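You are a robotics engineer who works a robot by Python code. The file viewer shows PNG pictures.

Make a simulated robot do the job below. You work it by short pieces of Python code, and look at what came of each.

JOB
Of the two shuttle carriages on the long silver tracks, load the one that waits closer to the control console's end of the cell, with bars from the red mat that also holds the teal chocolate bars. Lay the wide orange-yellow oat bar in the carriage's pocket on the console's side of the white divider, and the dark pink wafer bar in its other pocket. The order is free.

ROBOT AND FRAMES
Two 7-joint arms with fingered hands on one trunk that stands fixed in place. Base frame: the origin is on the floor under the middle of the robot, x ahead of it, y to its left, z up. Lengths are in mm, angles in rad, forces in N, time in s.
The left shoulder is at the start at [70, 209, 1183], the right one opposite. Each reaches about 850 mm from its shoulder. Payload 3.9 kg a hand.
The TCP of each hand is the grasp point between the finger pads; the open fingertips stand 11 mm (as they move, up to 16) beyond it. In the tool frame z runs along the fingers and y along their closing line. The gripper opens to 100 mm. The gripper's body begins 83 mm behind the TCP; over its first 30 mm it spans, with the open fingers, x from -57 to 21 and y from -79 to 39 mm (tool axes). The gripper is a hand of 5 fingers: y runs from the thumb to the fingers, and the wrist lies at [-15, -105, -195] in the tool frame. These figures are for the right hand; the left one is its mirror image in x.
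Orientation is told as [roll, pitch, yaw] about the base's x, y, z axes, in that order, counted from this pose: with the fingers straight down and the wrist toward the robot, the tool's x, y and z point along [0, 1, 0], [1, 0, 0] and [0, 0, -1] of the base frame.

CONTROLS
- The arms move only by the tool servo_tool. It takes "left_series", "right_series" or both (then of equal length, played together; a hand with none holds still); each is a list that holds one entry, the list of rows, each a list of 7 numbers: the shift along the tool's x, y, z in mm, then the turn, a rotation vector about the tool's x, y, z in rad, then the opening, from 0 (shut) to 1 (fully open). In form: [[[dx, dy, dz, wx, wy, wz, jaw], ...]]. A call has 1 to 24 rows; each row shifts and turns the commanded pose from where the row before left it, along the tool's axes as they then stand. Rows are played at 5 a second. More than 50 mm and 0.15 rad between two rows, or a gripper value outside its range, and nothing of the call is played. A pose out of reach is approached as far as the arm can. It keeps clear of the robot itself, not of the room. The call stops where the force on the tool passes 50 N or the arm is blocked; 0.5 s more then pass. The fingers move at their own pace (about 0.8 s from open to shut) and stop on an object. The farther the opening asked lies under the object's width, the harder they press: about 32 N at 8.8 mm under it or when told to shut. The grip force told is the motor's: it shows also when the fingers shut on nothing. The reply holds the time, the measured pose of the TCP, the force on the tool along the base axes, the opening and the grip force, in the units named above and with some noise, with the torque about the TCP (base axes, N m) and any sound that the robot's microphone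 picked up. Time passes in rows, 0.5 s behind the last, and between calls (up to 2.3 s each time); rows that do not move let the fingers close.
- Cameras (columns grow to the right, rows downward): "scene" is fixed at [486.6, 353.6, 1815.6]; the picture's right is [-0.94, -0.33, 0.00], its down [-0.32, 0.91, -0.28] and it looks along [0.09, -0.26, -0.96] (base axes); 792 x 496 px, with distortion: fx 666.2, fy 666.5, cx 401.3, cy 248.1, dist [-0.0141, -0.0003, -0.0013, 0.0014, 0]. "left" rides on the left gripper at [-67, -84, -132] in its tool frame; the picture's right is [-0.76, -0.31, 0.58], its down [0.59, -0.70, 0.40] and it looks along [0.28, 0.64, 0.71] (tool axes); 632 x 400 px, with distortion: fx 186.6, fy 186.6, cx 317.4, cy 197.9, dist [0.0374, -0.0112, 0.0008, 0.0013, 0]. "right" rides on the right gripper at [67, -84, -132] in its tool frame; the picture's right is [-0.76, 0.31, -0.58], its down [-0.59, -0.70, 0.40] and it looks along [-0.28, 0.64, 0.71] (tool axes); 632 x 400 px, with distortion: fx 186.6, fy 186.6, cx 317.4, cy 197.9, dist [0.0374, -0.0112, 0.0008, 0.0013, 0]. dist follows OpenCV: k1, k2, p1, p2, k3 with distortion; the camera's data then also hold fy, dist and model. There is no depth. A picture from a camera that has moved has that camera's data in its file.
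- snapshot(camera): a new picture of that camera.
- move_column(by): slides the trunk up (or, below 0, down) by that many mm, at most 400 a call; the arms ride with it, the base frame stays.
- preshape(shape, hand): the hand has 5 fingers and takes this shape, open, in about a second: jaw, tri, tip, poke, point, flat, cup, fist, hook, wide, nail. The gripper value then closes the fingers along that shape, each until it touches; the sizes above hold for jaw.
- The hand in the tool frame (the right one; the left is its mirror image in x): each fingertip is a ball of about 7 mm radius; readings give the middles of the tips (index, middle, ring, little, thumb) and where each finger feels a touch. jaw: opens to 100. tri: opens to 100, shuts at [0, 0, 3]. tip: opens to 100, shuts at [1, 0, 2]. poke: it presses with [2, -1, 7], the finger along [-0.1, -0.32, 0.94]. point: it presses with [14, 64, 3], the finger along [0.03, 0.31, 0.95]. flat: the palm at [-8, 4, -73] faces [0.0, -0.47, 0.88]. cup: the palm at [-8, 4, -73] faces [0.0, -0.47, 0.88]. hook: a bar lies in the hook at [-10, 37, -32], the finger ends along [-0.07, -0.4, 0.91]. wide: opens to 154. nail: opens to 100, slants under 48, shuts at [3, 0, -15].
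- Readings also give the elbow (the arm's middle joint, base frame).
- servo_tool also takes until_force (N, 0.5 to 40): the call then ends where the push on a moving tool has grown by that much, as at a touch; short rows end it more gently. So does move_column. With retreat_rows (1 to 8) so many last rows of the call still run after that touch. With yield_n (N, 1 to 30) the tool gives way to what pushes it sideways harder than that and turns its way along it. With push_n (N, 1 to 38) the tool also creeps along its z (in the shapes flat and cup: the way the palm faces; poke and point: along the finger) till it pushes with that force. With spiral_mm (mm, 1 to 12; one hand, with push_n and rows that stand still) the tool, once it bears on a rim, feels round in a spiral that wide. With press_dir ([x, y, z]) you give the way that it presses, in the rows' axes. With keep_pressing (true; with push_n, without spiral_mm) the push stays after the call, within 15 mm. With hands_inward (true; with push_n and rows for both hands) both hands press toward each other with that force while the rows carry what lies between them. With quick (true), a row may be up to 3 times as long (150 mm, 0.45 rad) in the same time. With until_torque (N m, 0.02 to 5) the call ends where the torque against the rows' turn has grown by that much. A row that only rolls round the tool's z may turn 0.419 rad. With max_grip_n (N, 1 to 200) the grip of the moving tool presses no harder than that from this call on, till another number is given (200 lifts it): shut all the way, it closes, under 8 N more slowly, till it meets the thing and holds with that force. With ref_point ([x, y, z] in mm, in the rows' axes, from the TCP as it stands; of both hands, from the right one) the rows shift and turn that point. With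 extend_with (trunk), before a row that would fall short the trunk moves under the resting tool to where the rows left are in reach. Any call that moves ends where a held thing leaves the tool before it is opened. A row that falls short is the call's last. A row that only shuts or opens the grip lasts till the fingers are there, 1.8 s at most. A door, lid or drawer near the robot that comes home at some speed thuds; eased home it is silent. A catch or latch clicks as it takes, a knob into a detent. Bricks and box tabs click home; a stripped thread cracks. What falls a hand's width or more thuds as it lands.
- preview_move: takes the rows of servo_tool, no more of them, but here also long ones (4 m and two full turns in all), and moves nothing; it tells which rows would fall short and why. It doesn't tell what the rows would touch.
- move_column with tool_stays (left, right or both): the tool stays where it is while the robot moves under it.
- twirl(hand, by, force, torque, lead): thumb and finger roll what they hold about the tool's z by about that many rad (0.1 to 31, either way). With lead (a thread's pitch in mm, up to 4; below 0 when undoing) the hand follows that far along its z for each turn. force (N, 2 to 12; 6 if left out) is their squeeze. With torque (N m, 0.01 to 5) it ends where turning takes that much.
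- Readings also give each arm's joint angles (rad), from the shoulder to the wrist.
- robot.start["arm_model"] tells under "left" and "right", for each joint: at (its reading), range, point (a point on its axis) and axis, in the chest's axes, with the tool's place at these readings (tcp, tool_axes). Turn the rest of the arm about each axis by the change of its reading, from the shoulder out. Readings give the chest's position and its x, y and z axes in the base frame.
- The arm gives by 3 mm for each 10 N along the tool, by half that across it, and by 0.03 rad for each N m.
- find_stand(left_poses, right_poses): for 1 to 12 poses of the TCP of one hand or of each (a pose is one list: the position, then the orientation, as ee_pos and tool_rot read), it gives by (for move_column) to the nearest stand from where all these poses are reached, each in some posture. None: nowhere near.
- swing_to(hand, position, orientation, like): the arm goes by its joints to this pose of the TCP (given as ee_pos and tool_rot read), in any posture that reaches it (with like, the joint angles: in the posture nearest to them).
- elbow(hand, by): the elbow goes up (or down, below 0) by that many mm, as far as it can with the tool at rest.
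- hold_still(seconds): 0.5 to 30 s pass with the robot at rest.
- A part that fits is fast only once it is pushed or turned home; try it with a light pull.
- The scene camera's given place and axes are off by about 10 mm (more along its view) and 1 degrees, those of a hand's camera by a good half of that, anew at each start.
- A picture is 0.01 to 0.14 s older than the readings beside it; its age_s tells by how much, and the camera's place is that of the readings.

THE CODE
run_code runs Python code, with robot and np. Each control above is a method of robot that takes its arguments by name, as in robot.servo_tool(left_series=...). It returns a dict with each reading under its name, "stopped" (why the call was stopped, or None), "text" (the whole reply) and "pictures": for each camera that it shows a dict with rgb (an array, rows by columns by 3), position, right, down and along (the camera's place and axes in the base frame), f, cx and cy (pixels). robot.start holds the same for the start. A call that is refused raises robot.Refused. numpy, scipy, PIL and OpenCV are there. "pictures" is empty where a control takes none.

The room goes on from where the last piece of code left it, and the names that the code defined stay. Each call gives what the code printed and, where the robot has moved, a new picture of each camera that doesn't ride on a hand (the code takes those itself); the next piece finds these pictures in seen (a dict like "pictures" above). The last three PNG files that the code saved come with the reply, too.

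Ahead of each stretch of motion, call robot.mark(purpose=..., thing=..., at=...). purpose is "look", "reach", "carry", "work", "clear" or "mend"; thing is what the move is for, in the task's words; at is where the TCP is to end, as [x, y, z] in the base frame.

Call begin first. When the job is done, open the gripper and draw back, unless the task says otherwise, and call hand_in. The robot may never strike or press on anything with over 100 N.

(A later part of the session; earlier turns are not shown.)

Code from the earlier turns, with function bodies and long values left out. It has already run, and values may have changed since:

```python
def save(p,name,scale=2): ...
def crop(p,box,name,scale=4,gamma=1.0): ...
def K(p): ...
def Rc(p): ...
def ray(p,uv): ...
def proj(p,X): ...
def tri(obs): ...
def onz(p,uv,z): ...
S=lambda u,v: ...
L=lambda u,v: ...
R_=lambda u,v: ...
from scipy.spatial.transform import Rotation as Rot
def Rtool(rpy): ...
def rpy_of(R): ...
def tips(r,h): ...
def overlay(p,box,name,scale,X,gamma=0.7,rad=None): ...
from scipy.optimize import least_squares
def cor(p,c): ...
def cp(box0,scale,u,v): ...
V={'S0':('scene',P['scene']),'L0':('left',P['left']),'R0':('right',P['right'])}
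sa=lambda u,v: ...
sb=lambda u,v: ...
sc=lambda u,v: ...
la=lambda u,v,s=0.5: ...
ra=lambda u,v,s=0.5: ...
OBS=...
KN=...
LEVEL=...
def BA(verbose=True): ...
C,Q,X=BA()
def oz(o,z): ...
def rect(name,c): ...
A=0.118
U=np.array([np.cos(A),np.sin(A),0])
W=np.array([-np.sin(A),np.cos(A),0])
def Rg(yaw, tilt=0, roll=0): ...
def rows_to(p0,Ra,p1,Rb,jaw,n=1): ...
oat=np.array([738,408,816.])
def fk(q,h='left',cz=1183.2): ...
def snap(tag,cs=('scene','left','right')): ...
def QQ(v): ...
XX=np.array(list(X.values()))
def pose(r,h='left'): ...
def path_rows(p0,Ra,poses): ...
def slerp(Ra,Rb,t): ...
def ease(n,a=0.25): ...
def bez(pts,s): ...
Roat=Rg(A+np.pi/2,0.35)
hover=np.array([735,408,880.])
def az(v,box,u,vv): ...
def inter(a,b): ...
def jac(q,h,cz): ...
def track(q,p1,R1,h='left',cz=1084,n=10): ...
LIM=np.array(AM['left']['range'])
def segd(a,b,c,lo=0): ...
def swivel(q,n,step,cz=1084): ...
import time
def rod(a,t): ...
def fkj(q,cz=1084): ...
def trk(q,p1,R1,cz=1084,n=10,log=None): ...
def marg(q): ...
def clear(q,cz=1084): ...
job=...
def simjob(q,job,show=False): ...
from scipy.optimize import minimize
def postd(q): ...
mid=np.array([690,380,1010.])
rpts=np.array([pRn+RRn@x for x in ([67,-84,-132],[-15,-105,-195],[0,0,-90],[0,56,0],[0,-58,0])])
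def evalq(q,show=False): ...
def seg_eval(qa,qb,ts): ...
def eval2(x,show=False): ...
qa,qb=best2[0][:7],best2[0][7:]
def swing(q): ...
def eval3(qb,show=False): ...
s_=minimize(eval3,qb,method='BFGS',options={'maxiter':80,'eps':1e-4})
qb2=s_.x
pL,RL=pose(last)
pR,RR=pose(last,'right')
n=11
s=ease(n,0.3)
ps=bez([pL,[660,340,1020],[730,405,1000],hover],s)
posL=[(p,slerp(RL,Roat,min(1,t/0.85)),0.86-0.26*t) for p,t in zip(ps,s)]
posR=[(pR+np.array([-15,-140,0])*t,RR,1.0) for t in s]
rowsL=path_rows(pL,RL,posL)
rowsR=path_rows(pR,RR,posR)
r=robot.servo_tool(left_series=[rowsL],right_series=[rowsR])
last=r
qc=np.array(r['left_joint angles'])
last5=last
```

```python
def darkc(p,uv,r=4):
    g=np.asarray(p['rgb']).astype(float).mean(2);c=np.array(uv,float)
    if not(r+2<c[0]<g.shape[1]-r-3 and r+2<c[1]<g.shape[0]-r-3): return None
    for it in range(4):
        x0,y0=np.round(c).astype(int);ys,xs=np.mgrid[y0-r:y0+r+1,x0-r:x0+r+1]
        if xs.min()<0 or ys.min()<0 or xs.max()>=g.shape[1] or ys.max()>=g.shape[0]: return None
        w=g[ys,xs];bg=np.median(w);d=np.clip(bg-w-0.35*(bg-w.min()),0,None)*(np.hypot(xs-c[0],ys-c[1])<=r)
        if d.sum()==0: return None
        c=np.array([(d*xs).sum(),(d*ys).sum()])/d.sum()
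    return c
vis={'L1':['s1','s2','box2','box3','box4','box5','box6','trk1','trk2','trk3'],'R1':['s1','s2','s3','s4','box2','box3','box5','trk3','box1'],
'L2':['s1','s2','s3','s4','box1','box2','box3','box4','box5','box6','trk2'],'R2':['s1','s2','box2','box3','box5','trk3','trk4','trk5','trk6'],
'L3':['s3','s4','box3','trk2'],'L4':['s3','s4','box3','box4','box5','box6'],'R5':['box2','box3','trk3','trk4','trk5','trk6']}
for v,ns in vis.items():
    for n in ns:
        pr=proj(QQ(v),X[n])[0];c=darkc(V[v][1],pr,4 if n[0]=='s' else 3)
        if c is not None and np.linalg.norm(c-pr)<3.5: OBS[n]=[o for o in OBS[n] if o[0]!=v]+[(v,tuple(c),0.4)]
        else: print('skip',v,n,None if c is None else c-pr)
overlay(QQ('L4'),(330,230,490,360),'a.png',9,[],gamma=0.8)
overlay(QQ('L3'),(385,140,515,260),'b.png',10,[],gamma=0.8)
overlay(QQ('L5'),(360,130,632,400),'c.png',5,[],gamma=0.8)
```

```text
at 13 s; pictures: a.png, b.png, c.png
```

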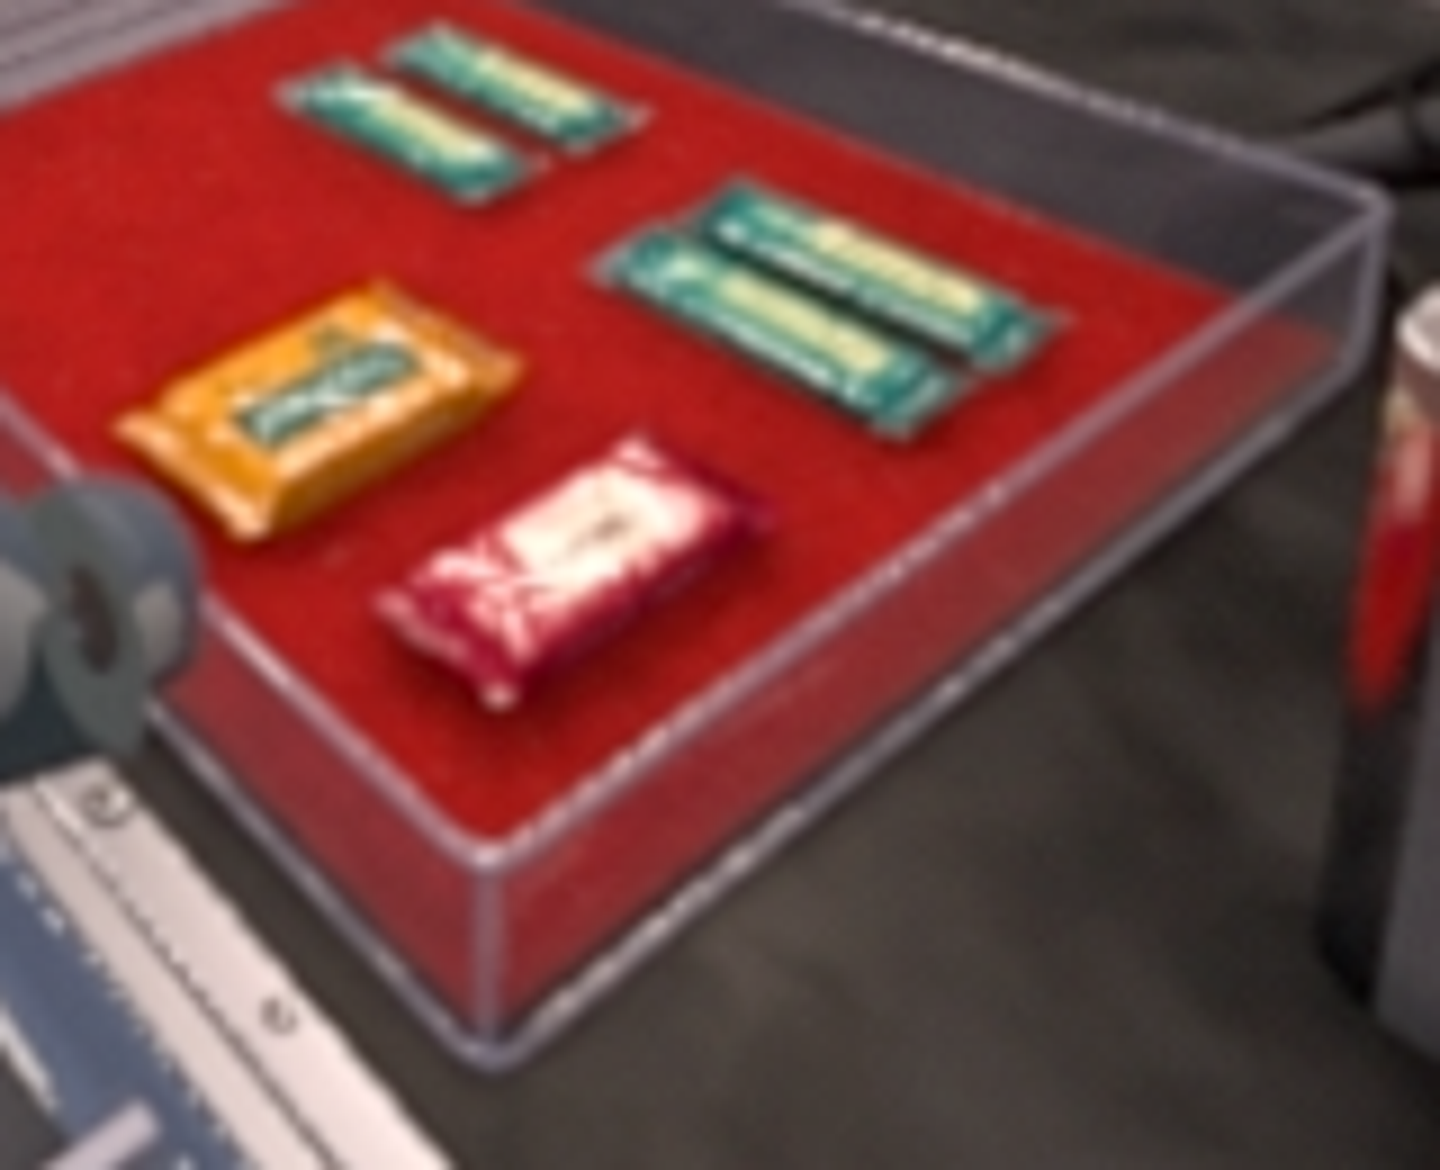

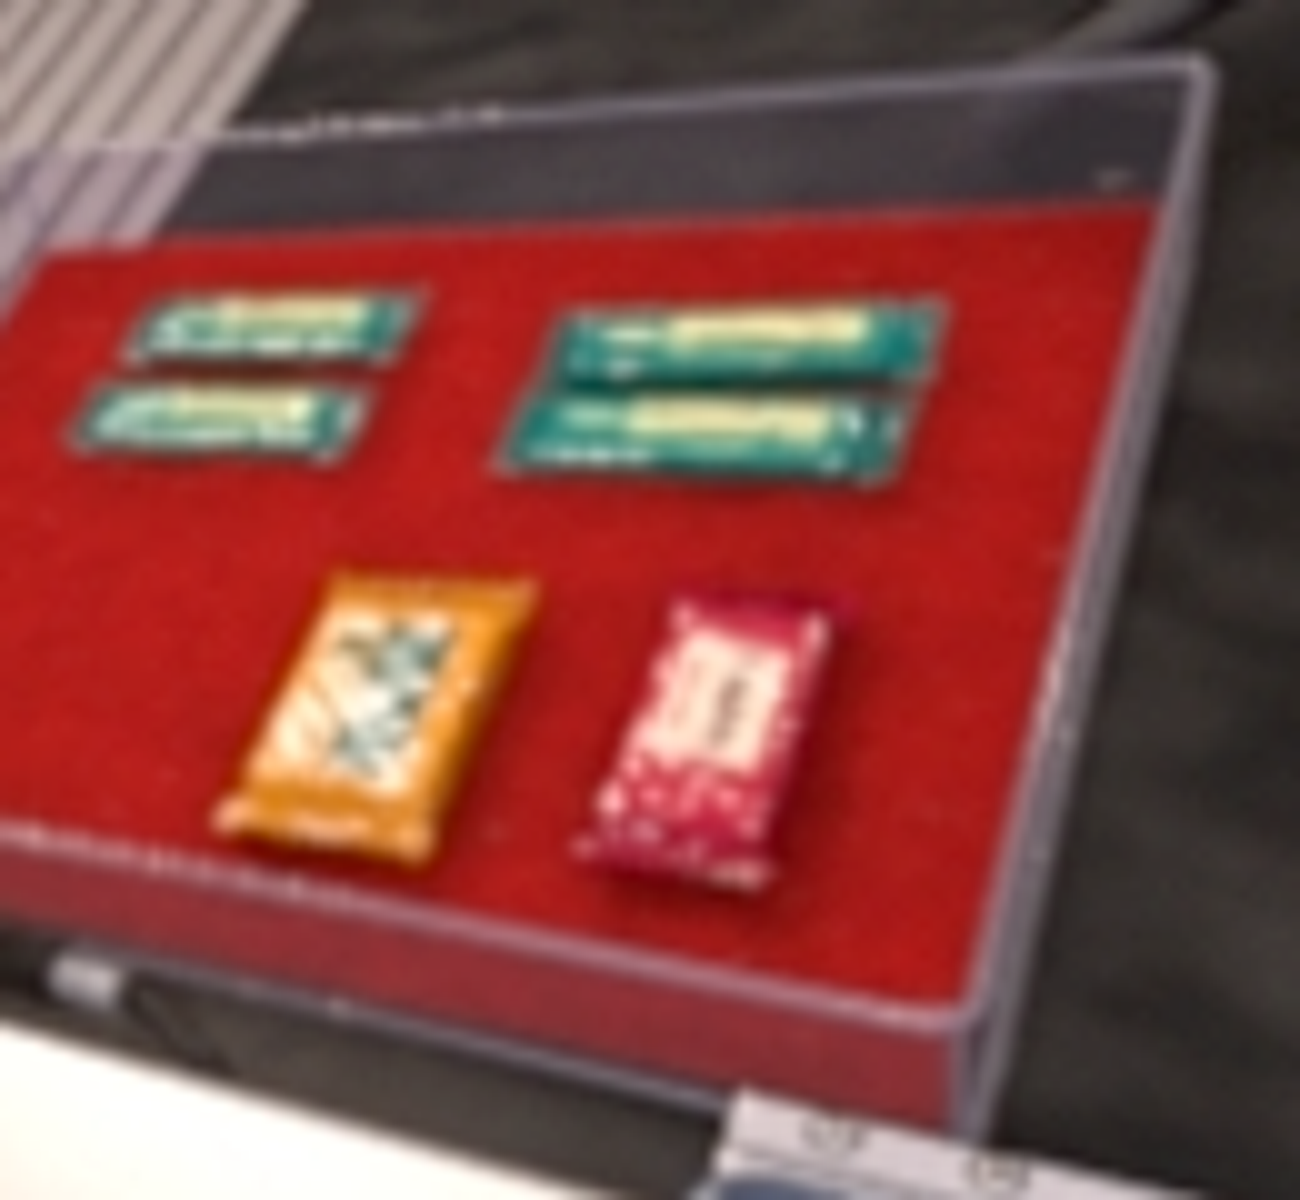

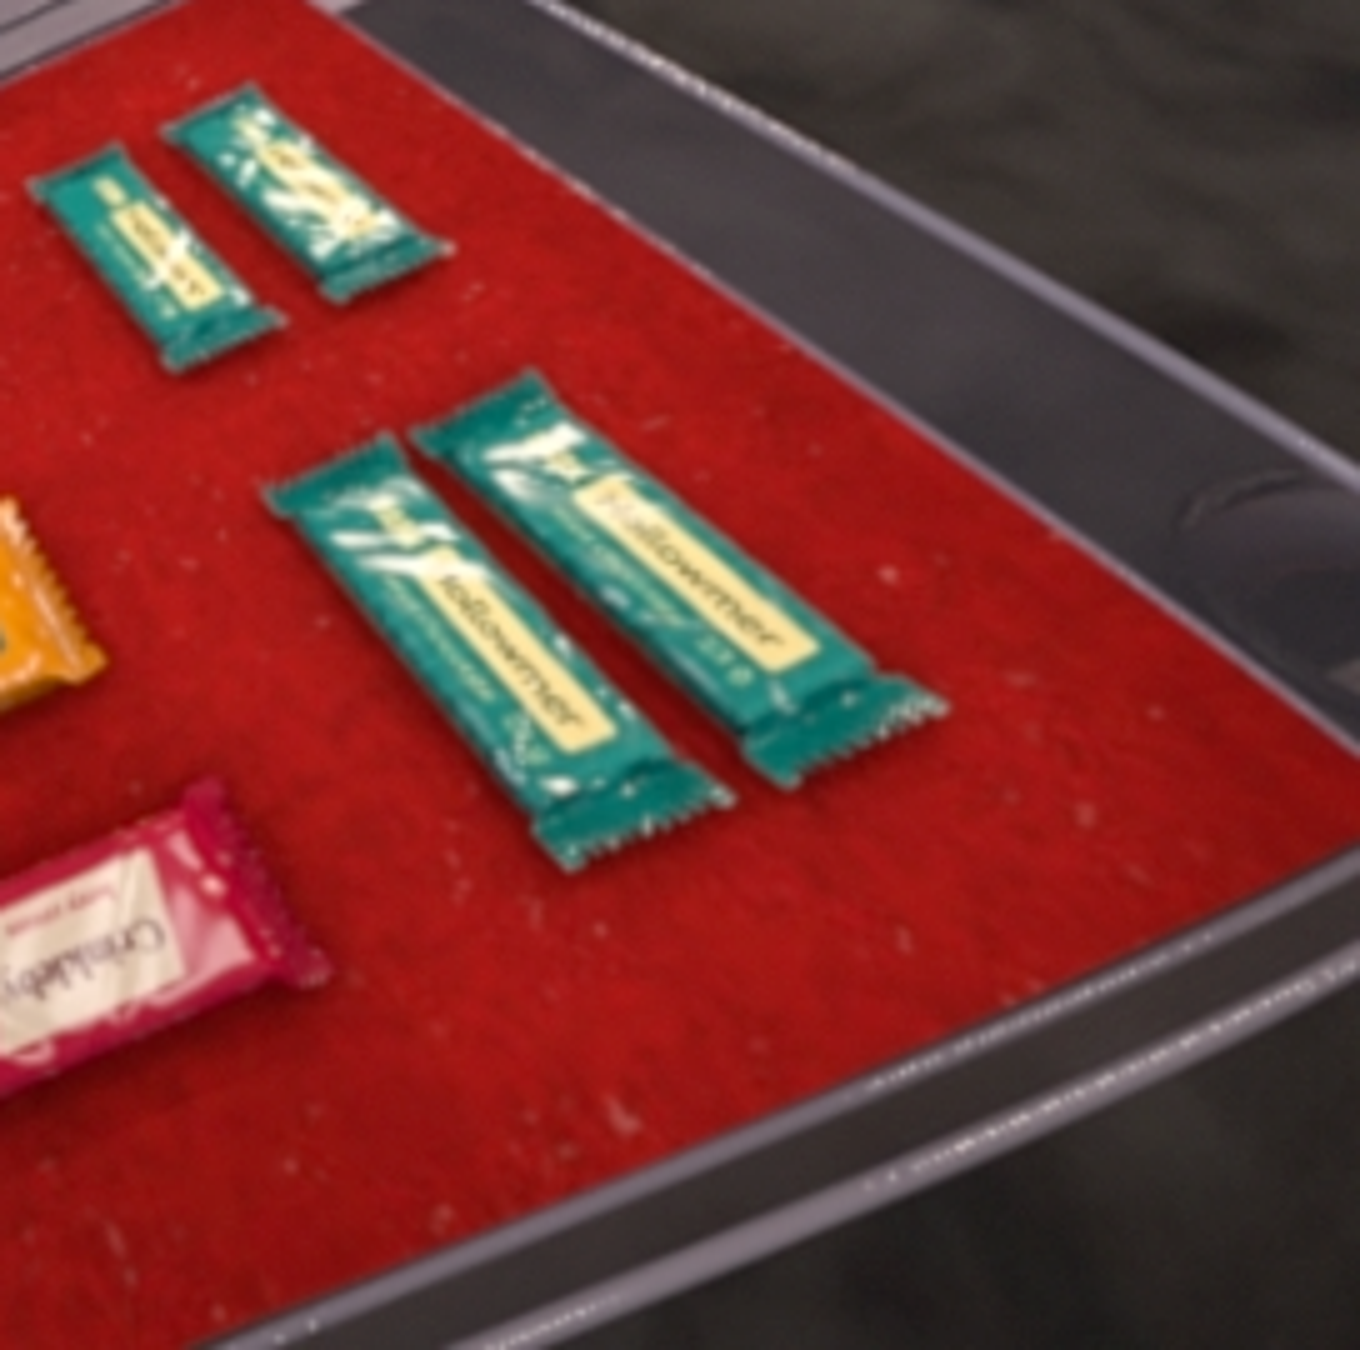

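```python
l4=lambda u,v,s=.7:('L4',cp((330,230),9,u,v),s)
l3=lambda u,v,s=.7:('L3',cp((385,140),10,u,v),s)
l5=lambda u,v,s=.7:('L5',cp((270,190),6,u,v),s)
l5c=lambda u,v,s=.7:('L5',cp((360,130),5,u,v),s)
OBS.update({'ofr':[sb(292,692),l4(525,364),l3(538,582),l5(670,435)],'onr':[sb(824,806),l4(245,540),l3(430,864)],'onl':[sb(750,1098),l4(110,425),l3(212,826)],'ofl':[sb(217,980),l4(378,280),l3(332,572),l5(553,234)],
'pfr':[sb(354,316),l4(778,515),l3(850,600),l5(942,806)],'pnr':[sb(866,432),l4(497,708),l3(768,888),l5(385,1050)],'pnl':[sb(812,640),l4(370,604),l3(572,852),l5(318,782)],'pfl':[sb(303,530),l5(797,570)],
'plfr':[sb(470,400),l5(760,812)],'plnr':[sb(676,435),l5(541,905)],'plnl':[sb(630,552),l5(510,742)],'plfl':[sb(418,508),l5(720,657)],
'olfr':[sb(382,790),l5(543,416),l4(432,364,1)],'olfl':[sb(358,878),l5(514,348)],'olnl':[sb(662,947),l5(272,447),l4(233,415,1)],
't1':[sc(503,805),l4(1068,318),l3(948,299),l5c(948,706)],'t2':[sc(684,842),l4(900,438),l3(893,484),l5c(570,872)],'t3':[sc(622,1066),l4(582,268),l3(494,470),l5c(263,495)],'t4':[sc(446,1026),l4(742,178),l5c(533,370)],
'm1':[sc(450,855),l5c(889,574)],'m2':[sc(752,776),l5c(622,1115)],
'tnr':[sb(1150,235),l4(485,858),l3(955,1020)],'tfr':[sc(378,662),l4(1385,205),l3(1205,65)]})
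OBS['oatlab']+=[l4(335,392,1)];OBS['pinklab']+=[l5(632,779),l4(590,522,1),l3(715,700,1)]
LEVEL+= [['ofr','onr','onl','ofl'],['pfr','pnr','pnl','pfl'],['t1','t2','t3','t4'],['plfr','plnr','plnl','plfl'],['olfr','olfl','olnl'],['tnr','tfr']]
T5=tips(last5,'left')
KN+=[('L5',cp((270,190),6,240,108),T5[0],1),('L5',cp((270,190),6,396,520),T5[4],1.5)]
np.set_printoptions(precision=1,suppress=True)
t0=time.time();C,Q,X=BA();print(time.time()-t0)
rect('oat',[X[k] for k in ['ofr','onr','onl','ofl']]);rect('pink',[X[k] for k in ['pfr','pnr','pnl','pfl']]);rect('screws',[X[k] for k in ['s1','s2','s4','s3']])
```

```text
cost 68.73156888343428
scene [ 9.2  1.9 -2.2] [0.77, 0.45, 1.06]
left [-2.3 -3.3 -4.1] [-0.06, 0.2, -0.4]
right [6.8 1.9 2.7] [-0.28, 0.23, 0.3]
s1 [573.9 155.9 920.7] [0.6 0.5 0.9]
s2 [497.8 147.2 920.8] [0.6 0.5 0.9]
s3 [560.8 265.7 920.7] [0.5 0.5 0.9]
s4 [485.1 256.4 920.3] [0.5 0.5 0.9]
c1 [461.3 137.2 917.5] [0.7 0.6 1.2]
c2 [448.8 246.7 917.5] [0.6 0.6 1.2]
div_far [579.  217.8 930. ] [0.7 0.7 1.8]
div_near [478.5 206.1 930. ] [0.7 0.7 1.8]
box1 [960.4 117.8 914.6] [1.2 0.8 1.1]
box2 [835.6 103.3 914.5] [0.9 0.7 1. ]
box3 [821.2 225.3 914.5] [0.8 0.6 1. ]
box4 [945.8 240.3 914.5] [1.1 0.7 1. ]
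box5 [851.2 166.9 914.5] [0.9 0.6 1. ]
box6 [931.  176.2 914.5] [1.1 0.7 1. ]
trk1 [495.9 287.2 904.5] [0.7 0.6 1. ]
trk2 [484.9 382.8 904.5] [0.6 0.7 1. ]
trk3 [517.  102.1 904.5] [0.6 0.6 0.9]
trk4 [527.9   8.6 904.4] [0.7 0.7 1. ]
trk5 [539.2 -85.5 904.4] [0.9 0.8 1. ]
trk6 [ 549.8 -178.6  904.5] [1. 1. 1.]
oatlab [739.1 404.7 818.2] [1.2 0.9 2.6]
pinklab [759.7 344.8 817.8] [0.8 0.7 1.9]
ofr [786.5 391.4 814.6] [0.9 0.8 1.4]
onr [697.1 379.8 814.5] [0.9 0.9 1.4]
onl [691.4 426.1 814.5] [0.9 0.9 1.4]
ofl [780.3 436.6 814.5] [0.9 0.9 1.4]
pfr [800.6 332.5 813.3] [0.9 0.7 1.2]
pnr [712.9 322.  813.4] [0.8 0.6 1.2]
pnl [709.6 355.7 813.3] [0.8 0.7 1.2]
pfl [796.  366.2 813.3] [0.9 0.8 1.3]
plfr [776.1 337.3 816.6] [0.9 0.7 2. ]
plnr [741.2 332.9 816.7] [0.8 0.7 2. ]
plnl [742.5 353.1 816.6] [0.8 0.7 2. ]
plfl [778.5 356.9 816.6] [0.9 0.7 2. ]
olfr [765.6 400.5 817.5] [0.8 0.8 1.5]
olfl [764.3 414.5 817.4] [0.9 0.9 1.5]
olnl [713.5 409.4 817.5] [0.8 0.8 1.5]
t1 [916.5 347.5 809.4] [1.2 0.8 1.5]
t2 [845.7 338.3 809.4] [1.  0.7 1.5]
t3 [834.7 420.6 809.3] [0.9 0.9 1.5]
t4 [902.4 428.9 809.4] [1.1 0.9 1.5]
m1 [930.7 370.8 803.2] [2.1 0.9 3.4]
m2 [833.  307.  804.4] [ 4.6  1.2 13.7]
tnr [673.3 280.5 843.6] [0.9 0.8 1.5]
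tfr [968.6 313.8 843.5] [1.3 0.9 1.6]
[('L0', 'div_near', [1.1, 0.4]), ('L0', 'known', [-1.8, 0.2]), ('R0', 'pinklab', [-1.3, -0.3]), ('L5', 'known', [1.5, 1.1])]
14.87598466873169
oat [[786.5, 391.4, 814.6], [697.1, 379.8, 814.5], [691.4, 426.1, 814.5], [780.3, 436.6, 814.5]]
  mid [738.8 408.5 814.5] len 89.8 wid 46.2 yaw 0.123 yaw2 0.130
pink [[800.6, 332.5, 813.3], [712.9, 322.0, 813.4], [709.6, 355.7, 813.3], [796.0, 366.2, 813.3]]
  mid [754.8 344.1 813.4] len 87.7 wid 34.0 yaw 0.120 yaw2 0.117
screws [[573.9, 155.9, 920.7], [497.8, 147.2, 920.8], [485.1, 256.4, 920.3], [560.8, 265.7, 920.7]]
  mid [529.4 206.3 920.6] len 76.4 wid 110.3 yaw 0.118 yaw2 0.117
at 13 s; pictures: none, as the robot has not moved
```

```python
np.set_printoptions(precision=3,suppress=True)
pL,RL=pose(last)
Roat=Rg(0.122+np.pi/2,0.35)
g=np.array([738.8,408.5,816.0])-Roat@[0,-0.6,4.2]
print(g)
posL=[(pL+(g-pL)*t,slerp(RL,Roat,t),0.6) for t in [0.2,0.48,0.73,0.9,0.98,1,1]]+[(g,Roat,0.0),(g,Roat,0.0)]
r=robot.servo_tool(left_series=[path_rows(pL,RL,posL)],max_grip_n=8);print(r['text']);last=r
snap('6');last6=last
overlay(QQ('L6'),(230,140,470,400),'a.png',5,np.vstack([[X[k] for k in ['ofr','onr','onl','ofl','olfr','olfl','olnl']],tips(last,'left')[[0,4]]]))
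overlay(QQ('R6'),(70,0,220,80),'b.png',9,np.vstack([[X[k] for k in ['ofr','onr','onl','ofl']],tips(last,'left')[[0,4]]]))
print(tips(last,'left')[[0,4]])
```

```text
[737.297 408.926 819.945]
time: 16.3
left_ee_pos: [736.6, 407.4, 821.0]
left_tool_rot: [-0.345, 0.0, 1.692]
left_wrist_force: [-0.1, 0.9, 0.1]
left_mean force: [-0.11, 0.18, 0.02]
left_moment: [0.01, 0.0, -0.01]
left_finger_gap: 35.6
left_grasp_force: 8.2
left_shape: tip
left_fingertips: [[0.7, 22.3, 3.8], [8.0, -14.9, -39.4], [22.7, -18.9, -47.9], [32.3, -17.7, -56.2], [-0.6, -28.8, 3.2]]
left_touch: [[-0.7, 17.1, 4.8], -, -, -, [0.0, -22.6, 3.1]]
left_joint angles: [1.759, 0.276, 0.361, 0.648, 1.548, 1.248, -1.318]
left_elbow: [349.7, 276.0, 1110.8]
right_ee_pos: [583.5, -171.5, 1079.2]
right_tool_rot: [0.0, -0.005, 0.361]
right_wrist_force: [0.5, -1.0, -0.1]
right_mean force: [-0.12, -0.02, 0.06]
right_moment: [0.01, 0.0, 0.02]
right_finger_gap: 100.0
right_grasp_force: 0.0
right_shape: jaw
right_fingertips: [[6.5, 55.5, 0.1], [-11.6, 57.8, 4.2], [-27.6, 57.7, 0.0], [-43.2, 52.0, -21.9], [0.0, -58.0, 2.5]]
right_joint angles: [2.73, 0.668, 0.578, 1.691, -0.658, -0.956, 0.478]
right_elbow: [184.7, -376.5, 1289.9]
left joints allow a turn about the tool's z of: [2.618, -0.175]
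trunk travel left (down, up): [-726.0, 114.0]
chest position: [-0.0, 1.0, 1083.7]
chest axes: [[1.0, 0.0, 0.0], [0.0, 1.0, 0.0], [0.0, 0.0, 1.0]]
stops so far: 1
[[734.526 429.612 817.187]
 [741.717 379.01  818.191]]
at 16 s; pictures: scene, a.png, b.png
```

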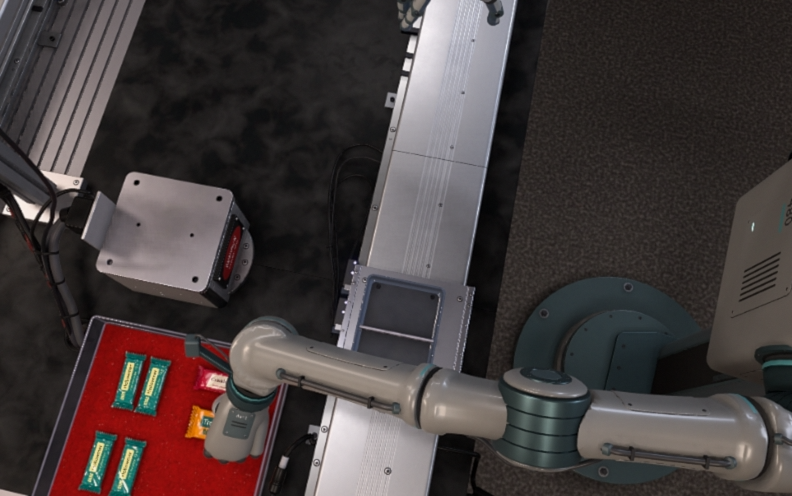

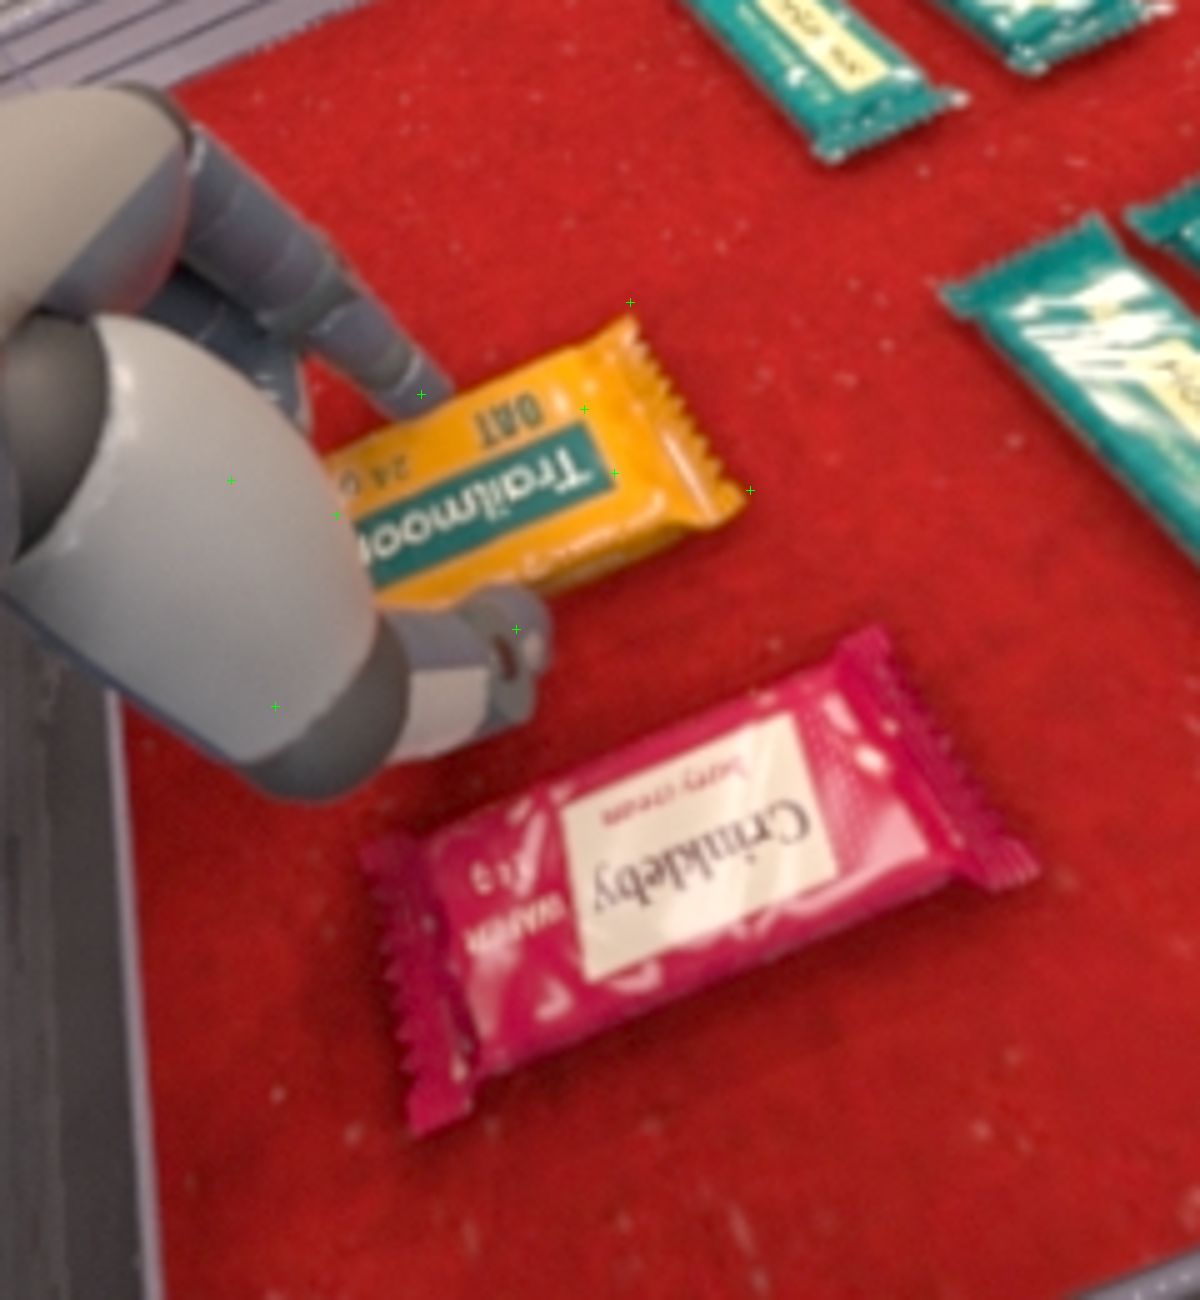

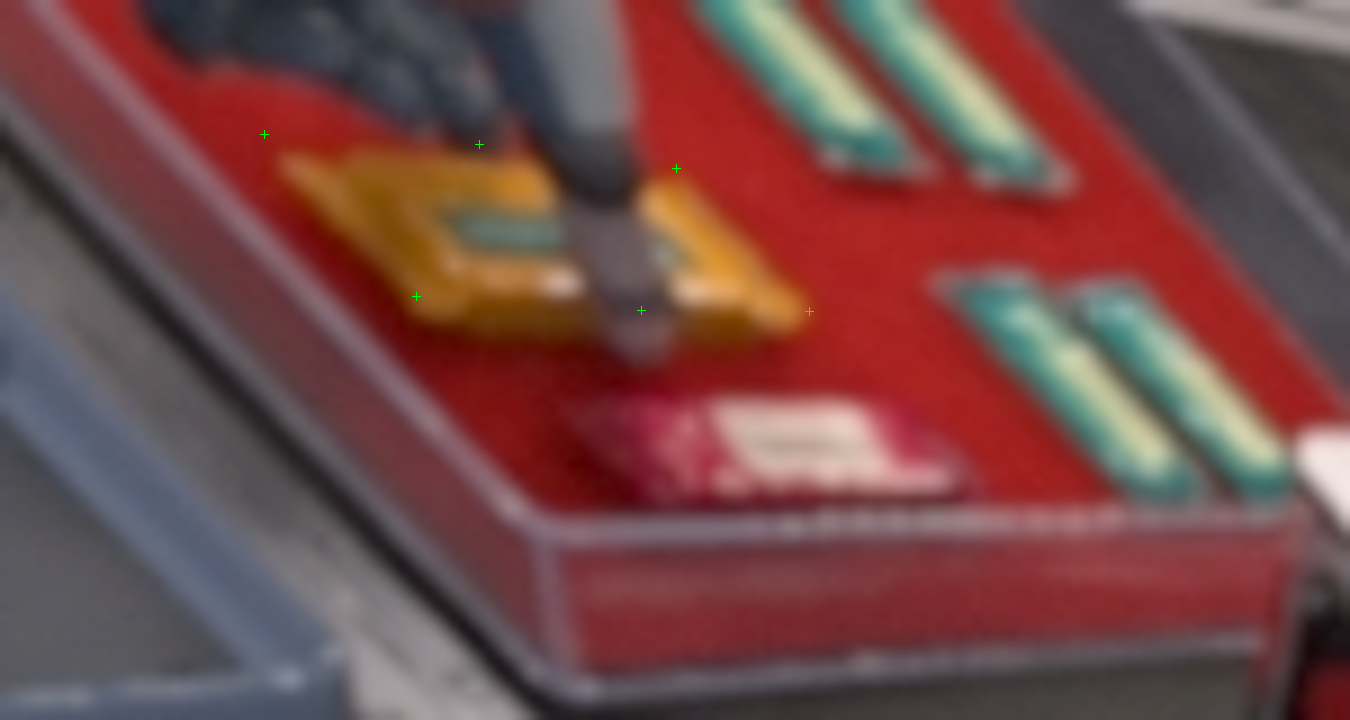

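```python
oc=np.mean([X[k] for k in ['ofr','onr','onl','ofl']],0);Rb0=Rot.from_euler('z',0.124).as_matrix()
OM={k:Rb0.T@(X[k]-oc) for k in ['ofr','onr','onl','ofl','olfr','olfl','olnl']}
def fitbar(M,obs,c0,Rb,prior):
    def f(x):
        R=Rot.from_rotvec(x[3:]).as_matrix()@Rb;r=[]
        for k,v,uv,s in obs: r+=list((proj(QQ(v),c0+x[:3]+R@M[k])[0]-uv)/s)
        return np.r_[r,x/np.array(prior)]
    s=least_squares(f,np.zeros(6));R=Rot.from_rotvec(s.x[3:]).as_matrix()@Rb
    return c0+s.x[:3],R,s.fun[:-6].round(1)
l6=lambda k,u,v:(k,'L6',np.array(cp((230,140),5,u,v)),0.7)
r6=lambda k,u,v:(k,'R6',np.array(cp((70,0),9,u,v)),1.0)
cb,Rb,e=fitbar(OM,[l6('ofl',633,312),l6('ofr',748,498),l6('olfl',582,422),l6('olfr',616,487),r6('onl',270,153),r6('ofr',812,316),r6('onr',420,316)],oc,Rb0,[10,10,.7,.03,.03,.2])
pL,RL=pose(last)
print(cb,Rot.from_matrix(Rb).as_euler('xyz'),e,'in tool',RL.T@(cb-pL))
Cc=np.array([529.4,206.3,920.])
PK1=Cc+W*34.7;PK2=Cc-W*28.5
bt=RL.T@(cb-pL)
dyaw=A-Rot.from_matrix(Rb).as_euler('xyz')[2]
Rpl=Rot.from_euler('z',dyaw).as_matrix()@RL
h1=PK1+[0,0,38]-Rpl@bt
n=16;s=ease(n,0.3)
ps=bez([pL,pL+[0,0,170],[690,370,1040],h1+[15,10,60],h1],s)
posL=[(p,slerp(RL,Rpl,t),0.0) for p,t in zip(ps,s)]
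print(dyaw,h1);print([(round(p@U),round(p[2])) for p in ps])
rowsL=path_rows(pL,RL,posL);print(np.linalg.norm(np.array(rowsL)[:,:3],axis=1).max())
print(simjob(np.array(last['left_joint angles']),[(p,R) for p,R,j in posL]))
print(robot.preview_move(left_series=[rowsL])['text'])
```

```text
[738.07  405.861 814.182] [-0.012 -0.02   0.13 ] [-1.1 -0.2  1.2  0.9  0.4 -0.2 -0.5 -0.5 -0.2 -0.3 -0.  -0.2  0.2 -0.7] in tool [ 1.107 -1.706  6.847]
-0.012368986753899386 [523.864 242.316 964.818]
[(779, 828), (779, 842), (778, 863), (775, 891), (768, 924), (755, 955), (736, 980), (711, 998), (683, 1008), (654, 1012), (625, 1011), (597, 1004), (574, 994), (559, 982), (551, 971), (549, 965)]
34.041058594866726
(119, 84, 0.24)
every row is in reach
left fingertips at the last pose, as now bent (base frame): [[522.0, 265.0, 961.0], [504.0, 226.0, 999.0], [488.0, 220.0, 1002.0], [476.0, 220.0, 1007.0], [527.0, 215.0, 962.0]]
at 16 s; pictures: scene
```

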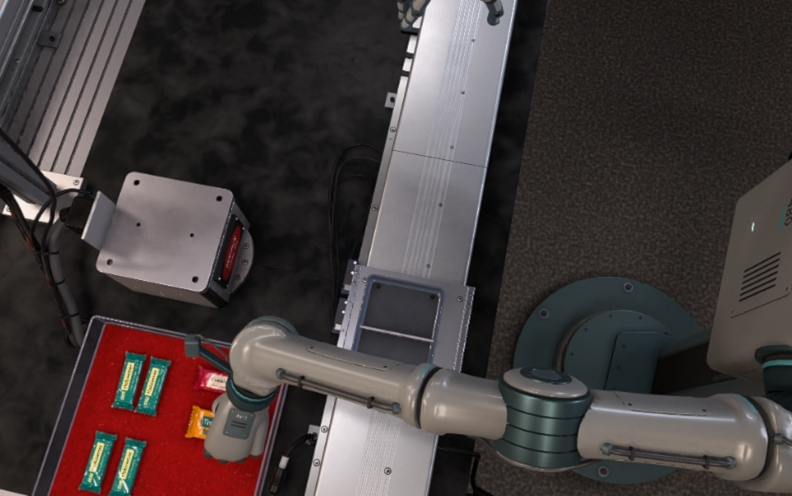

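```python
robot.mark(purpose='carry',thing='orange-yellow oat bar',at=[524,242,941])
r=robot.servo_tool(left_series=[rowsL]);print(r['text']);last=r
print(clear(np.array(r['left_joint angles'])))
snap('7');last7=last
pL,RL=pose(last)
def barpts(M,c,R): return np.array([c+R@m for m in M.values()])
Rbt=pose(last6)[1].T@Rb
XP=np.array([X[k] for k in ['s1','s2','s3','s4','div_far','div_near','c1','c2']])
overlay(QQ('L7'),(220,150,500,400),'a.png',5,np.vstack([XP,barpts(OM,pL+RL@bt,RL@Rbt)]))
overlay(QQ('S7'),(320,250,490,410),'b.png',8,np.vstack([XP,barpts(OM,pL+RL@bt,RL@Rbt)]))
overlay(QQ('R7'),(0,0,160,130),'c.png',8,np.vstack([XP,barpts(OM,pL+RL@bt,RL@Rbt)]))
```

```text
time: 19.9
left_ee_pos: [523.5, 242.6, 964.6]
left_tool_rot: [-0.343, -0.001, 1.682]
left_wrist_force: [0.1, 0.6, -0.4]
left_moment: [0.03, 0.0, 0.0]
left_finger_gap: 35.6
left_grasp_force: 7.7
left_shape: tip
left_fingertips: [[0.7, 22.3, 3.8], [7.8, -15.0, -48.5], [23.5, -19.8, -55.2], [31.6, -16.9, -63.2], [-0.6, -28.8, 3.2]]
left_touch: [[0.2, 16.9, 3.8], -, -, -, [-0.3, -22.7, 3.2]]
left_joint angles: [2.716, 0.25, 0.377, 1.962, 1.501, 1.466, -0.826]
left_elbow: [212.4, 268.7, 1329.6]
right_ee_pos: [583.5, -171.4, 1079.3]
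right_tool_rot: [0.0, -0.005, 0.361]
right_wrist_force: [-0.1, 0.1, 0.1]
right_moment: [-0.02, 0.0, -0.01]
right_finger_gap: 100.0
right_grasp_force: 0.1
right_shape: jaw
right_fingertips: [[6.5, 55.5, 0.1], [-11.6, 57.8, 4.2], [-27.6, 57.7, 0.0], [-43.2, 52.0, -21.9], [0.0, -58.0, 2.5]]
right_joint angles: [2.73, 0.668, 0.578, 1.691, -0.656, -0.956, 0.478]
right_elbow: [184.7, -376.5, 1289.9]
left joints allow a turn about the tool's z of: [2.094, -3.316]
trunk travel left (down, up): [-726.0, 114.0]
chest position: [0.1, 1.1, 1083.6]
chest axes: [[1.0, 0.0, -0.0001], [0.0, 1.0, -0.0001], [0.0001, 0.0001, 1.0]]
stops so far: 1
(165, 207)
at 20 s; pictures: scene, a.png, b.png, c.png
```

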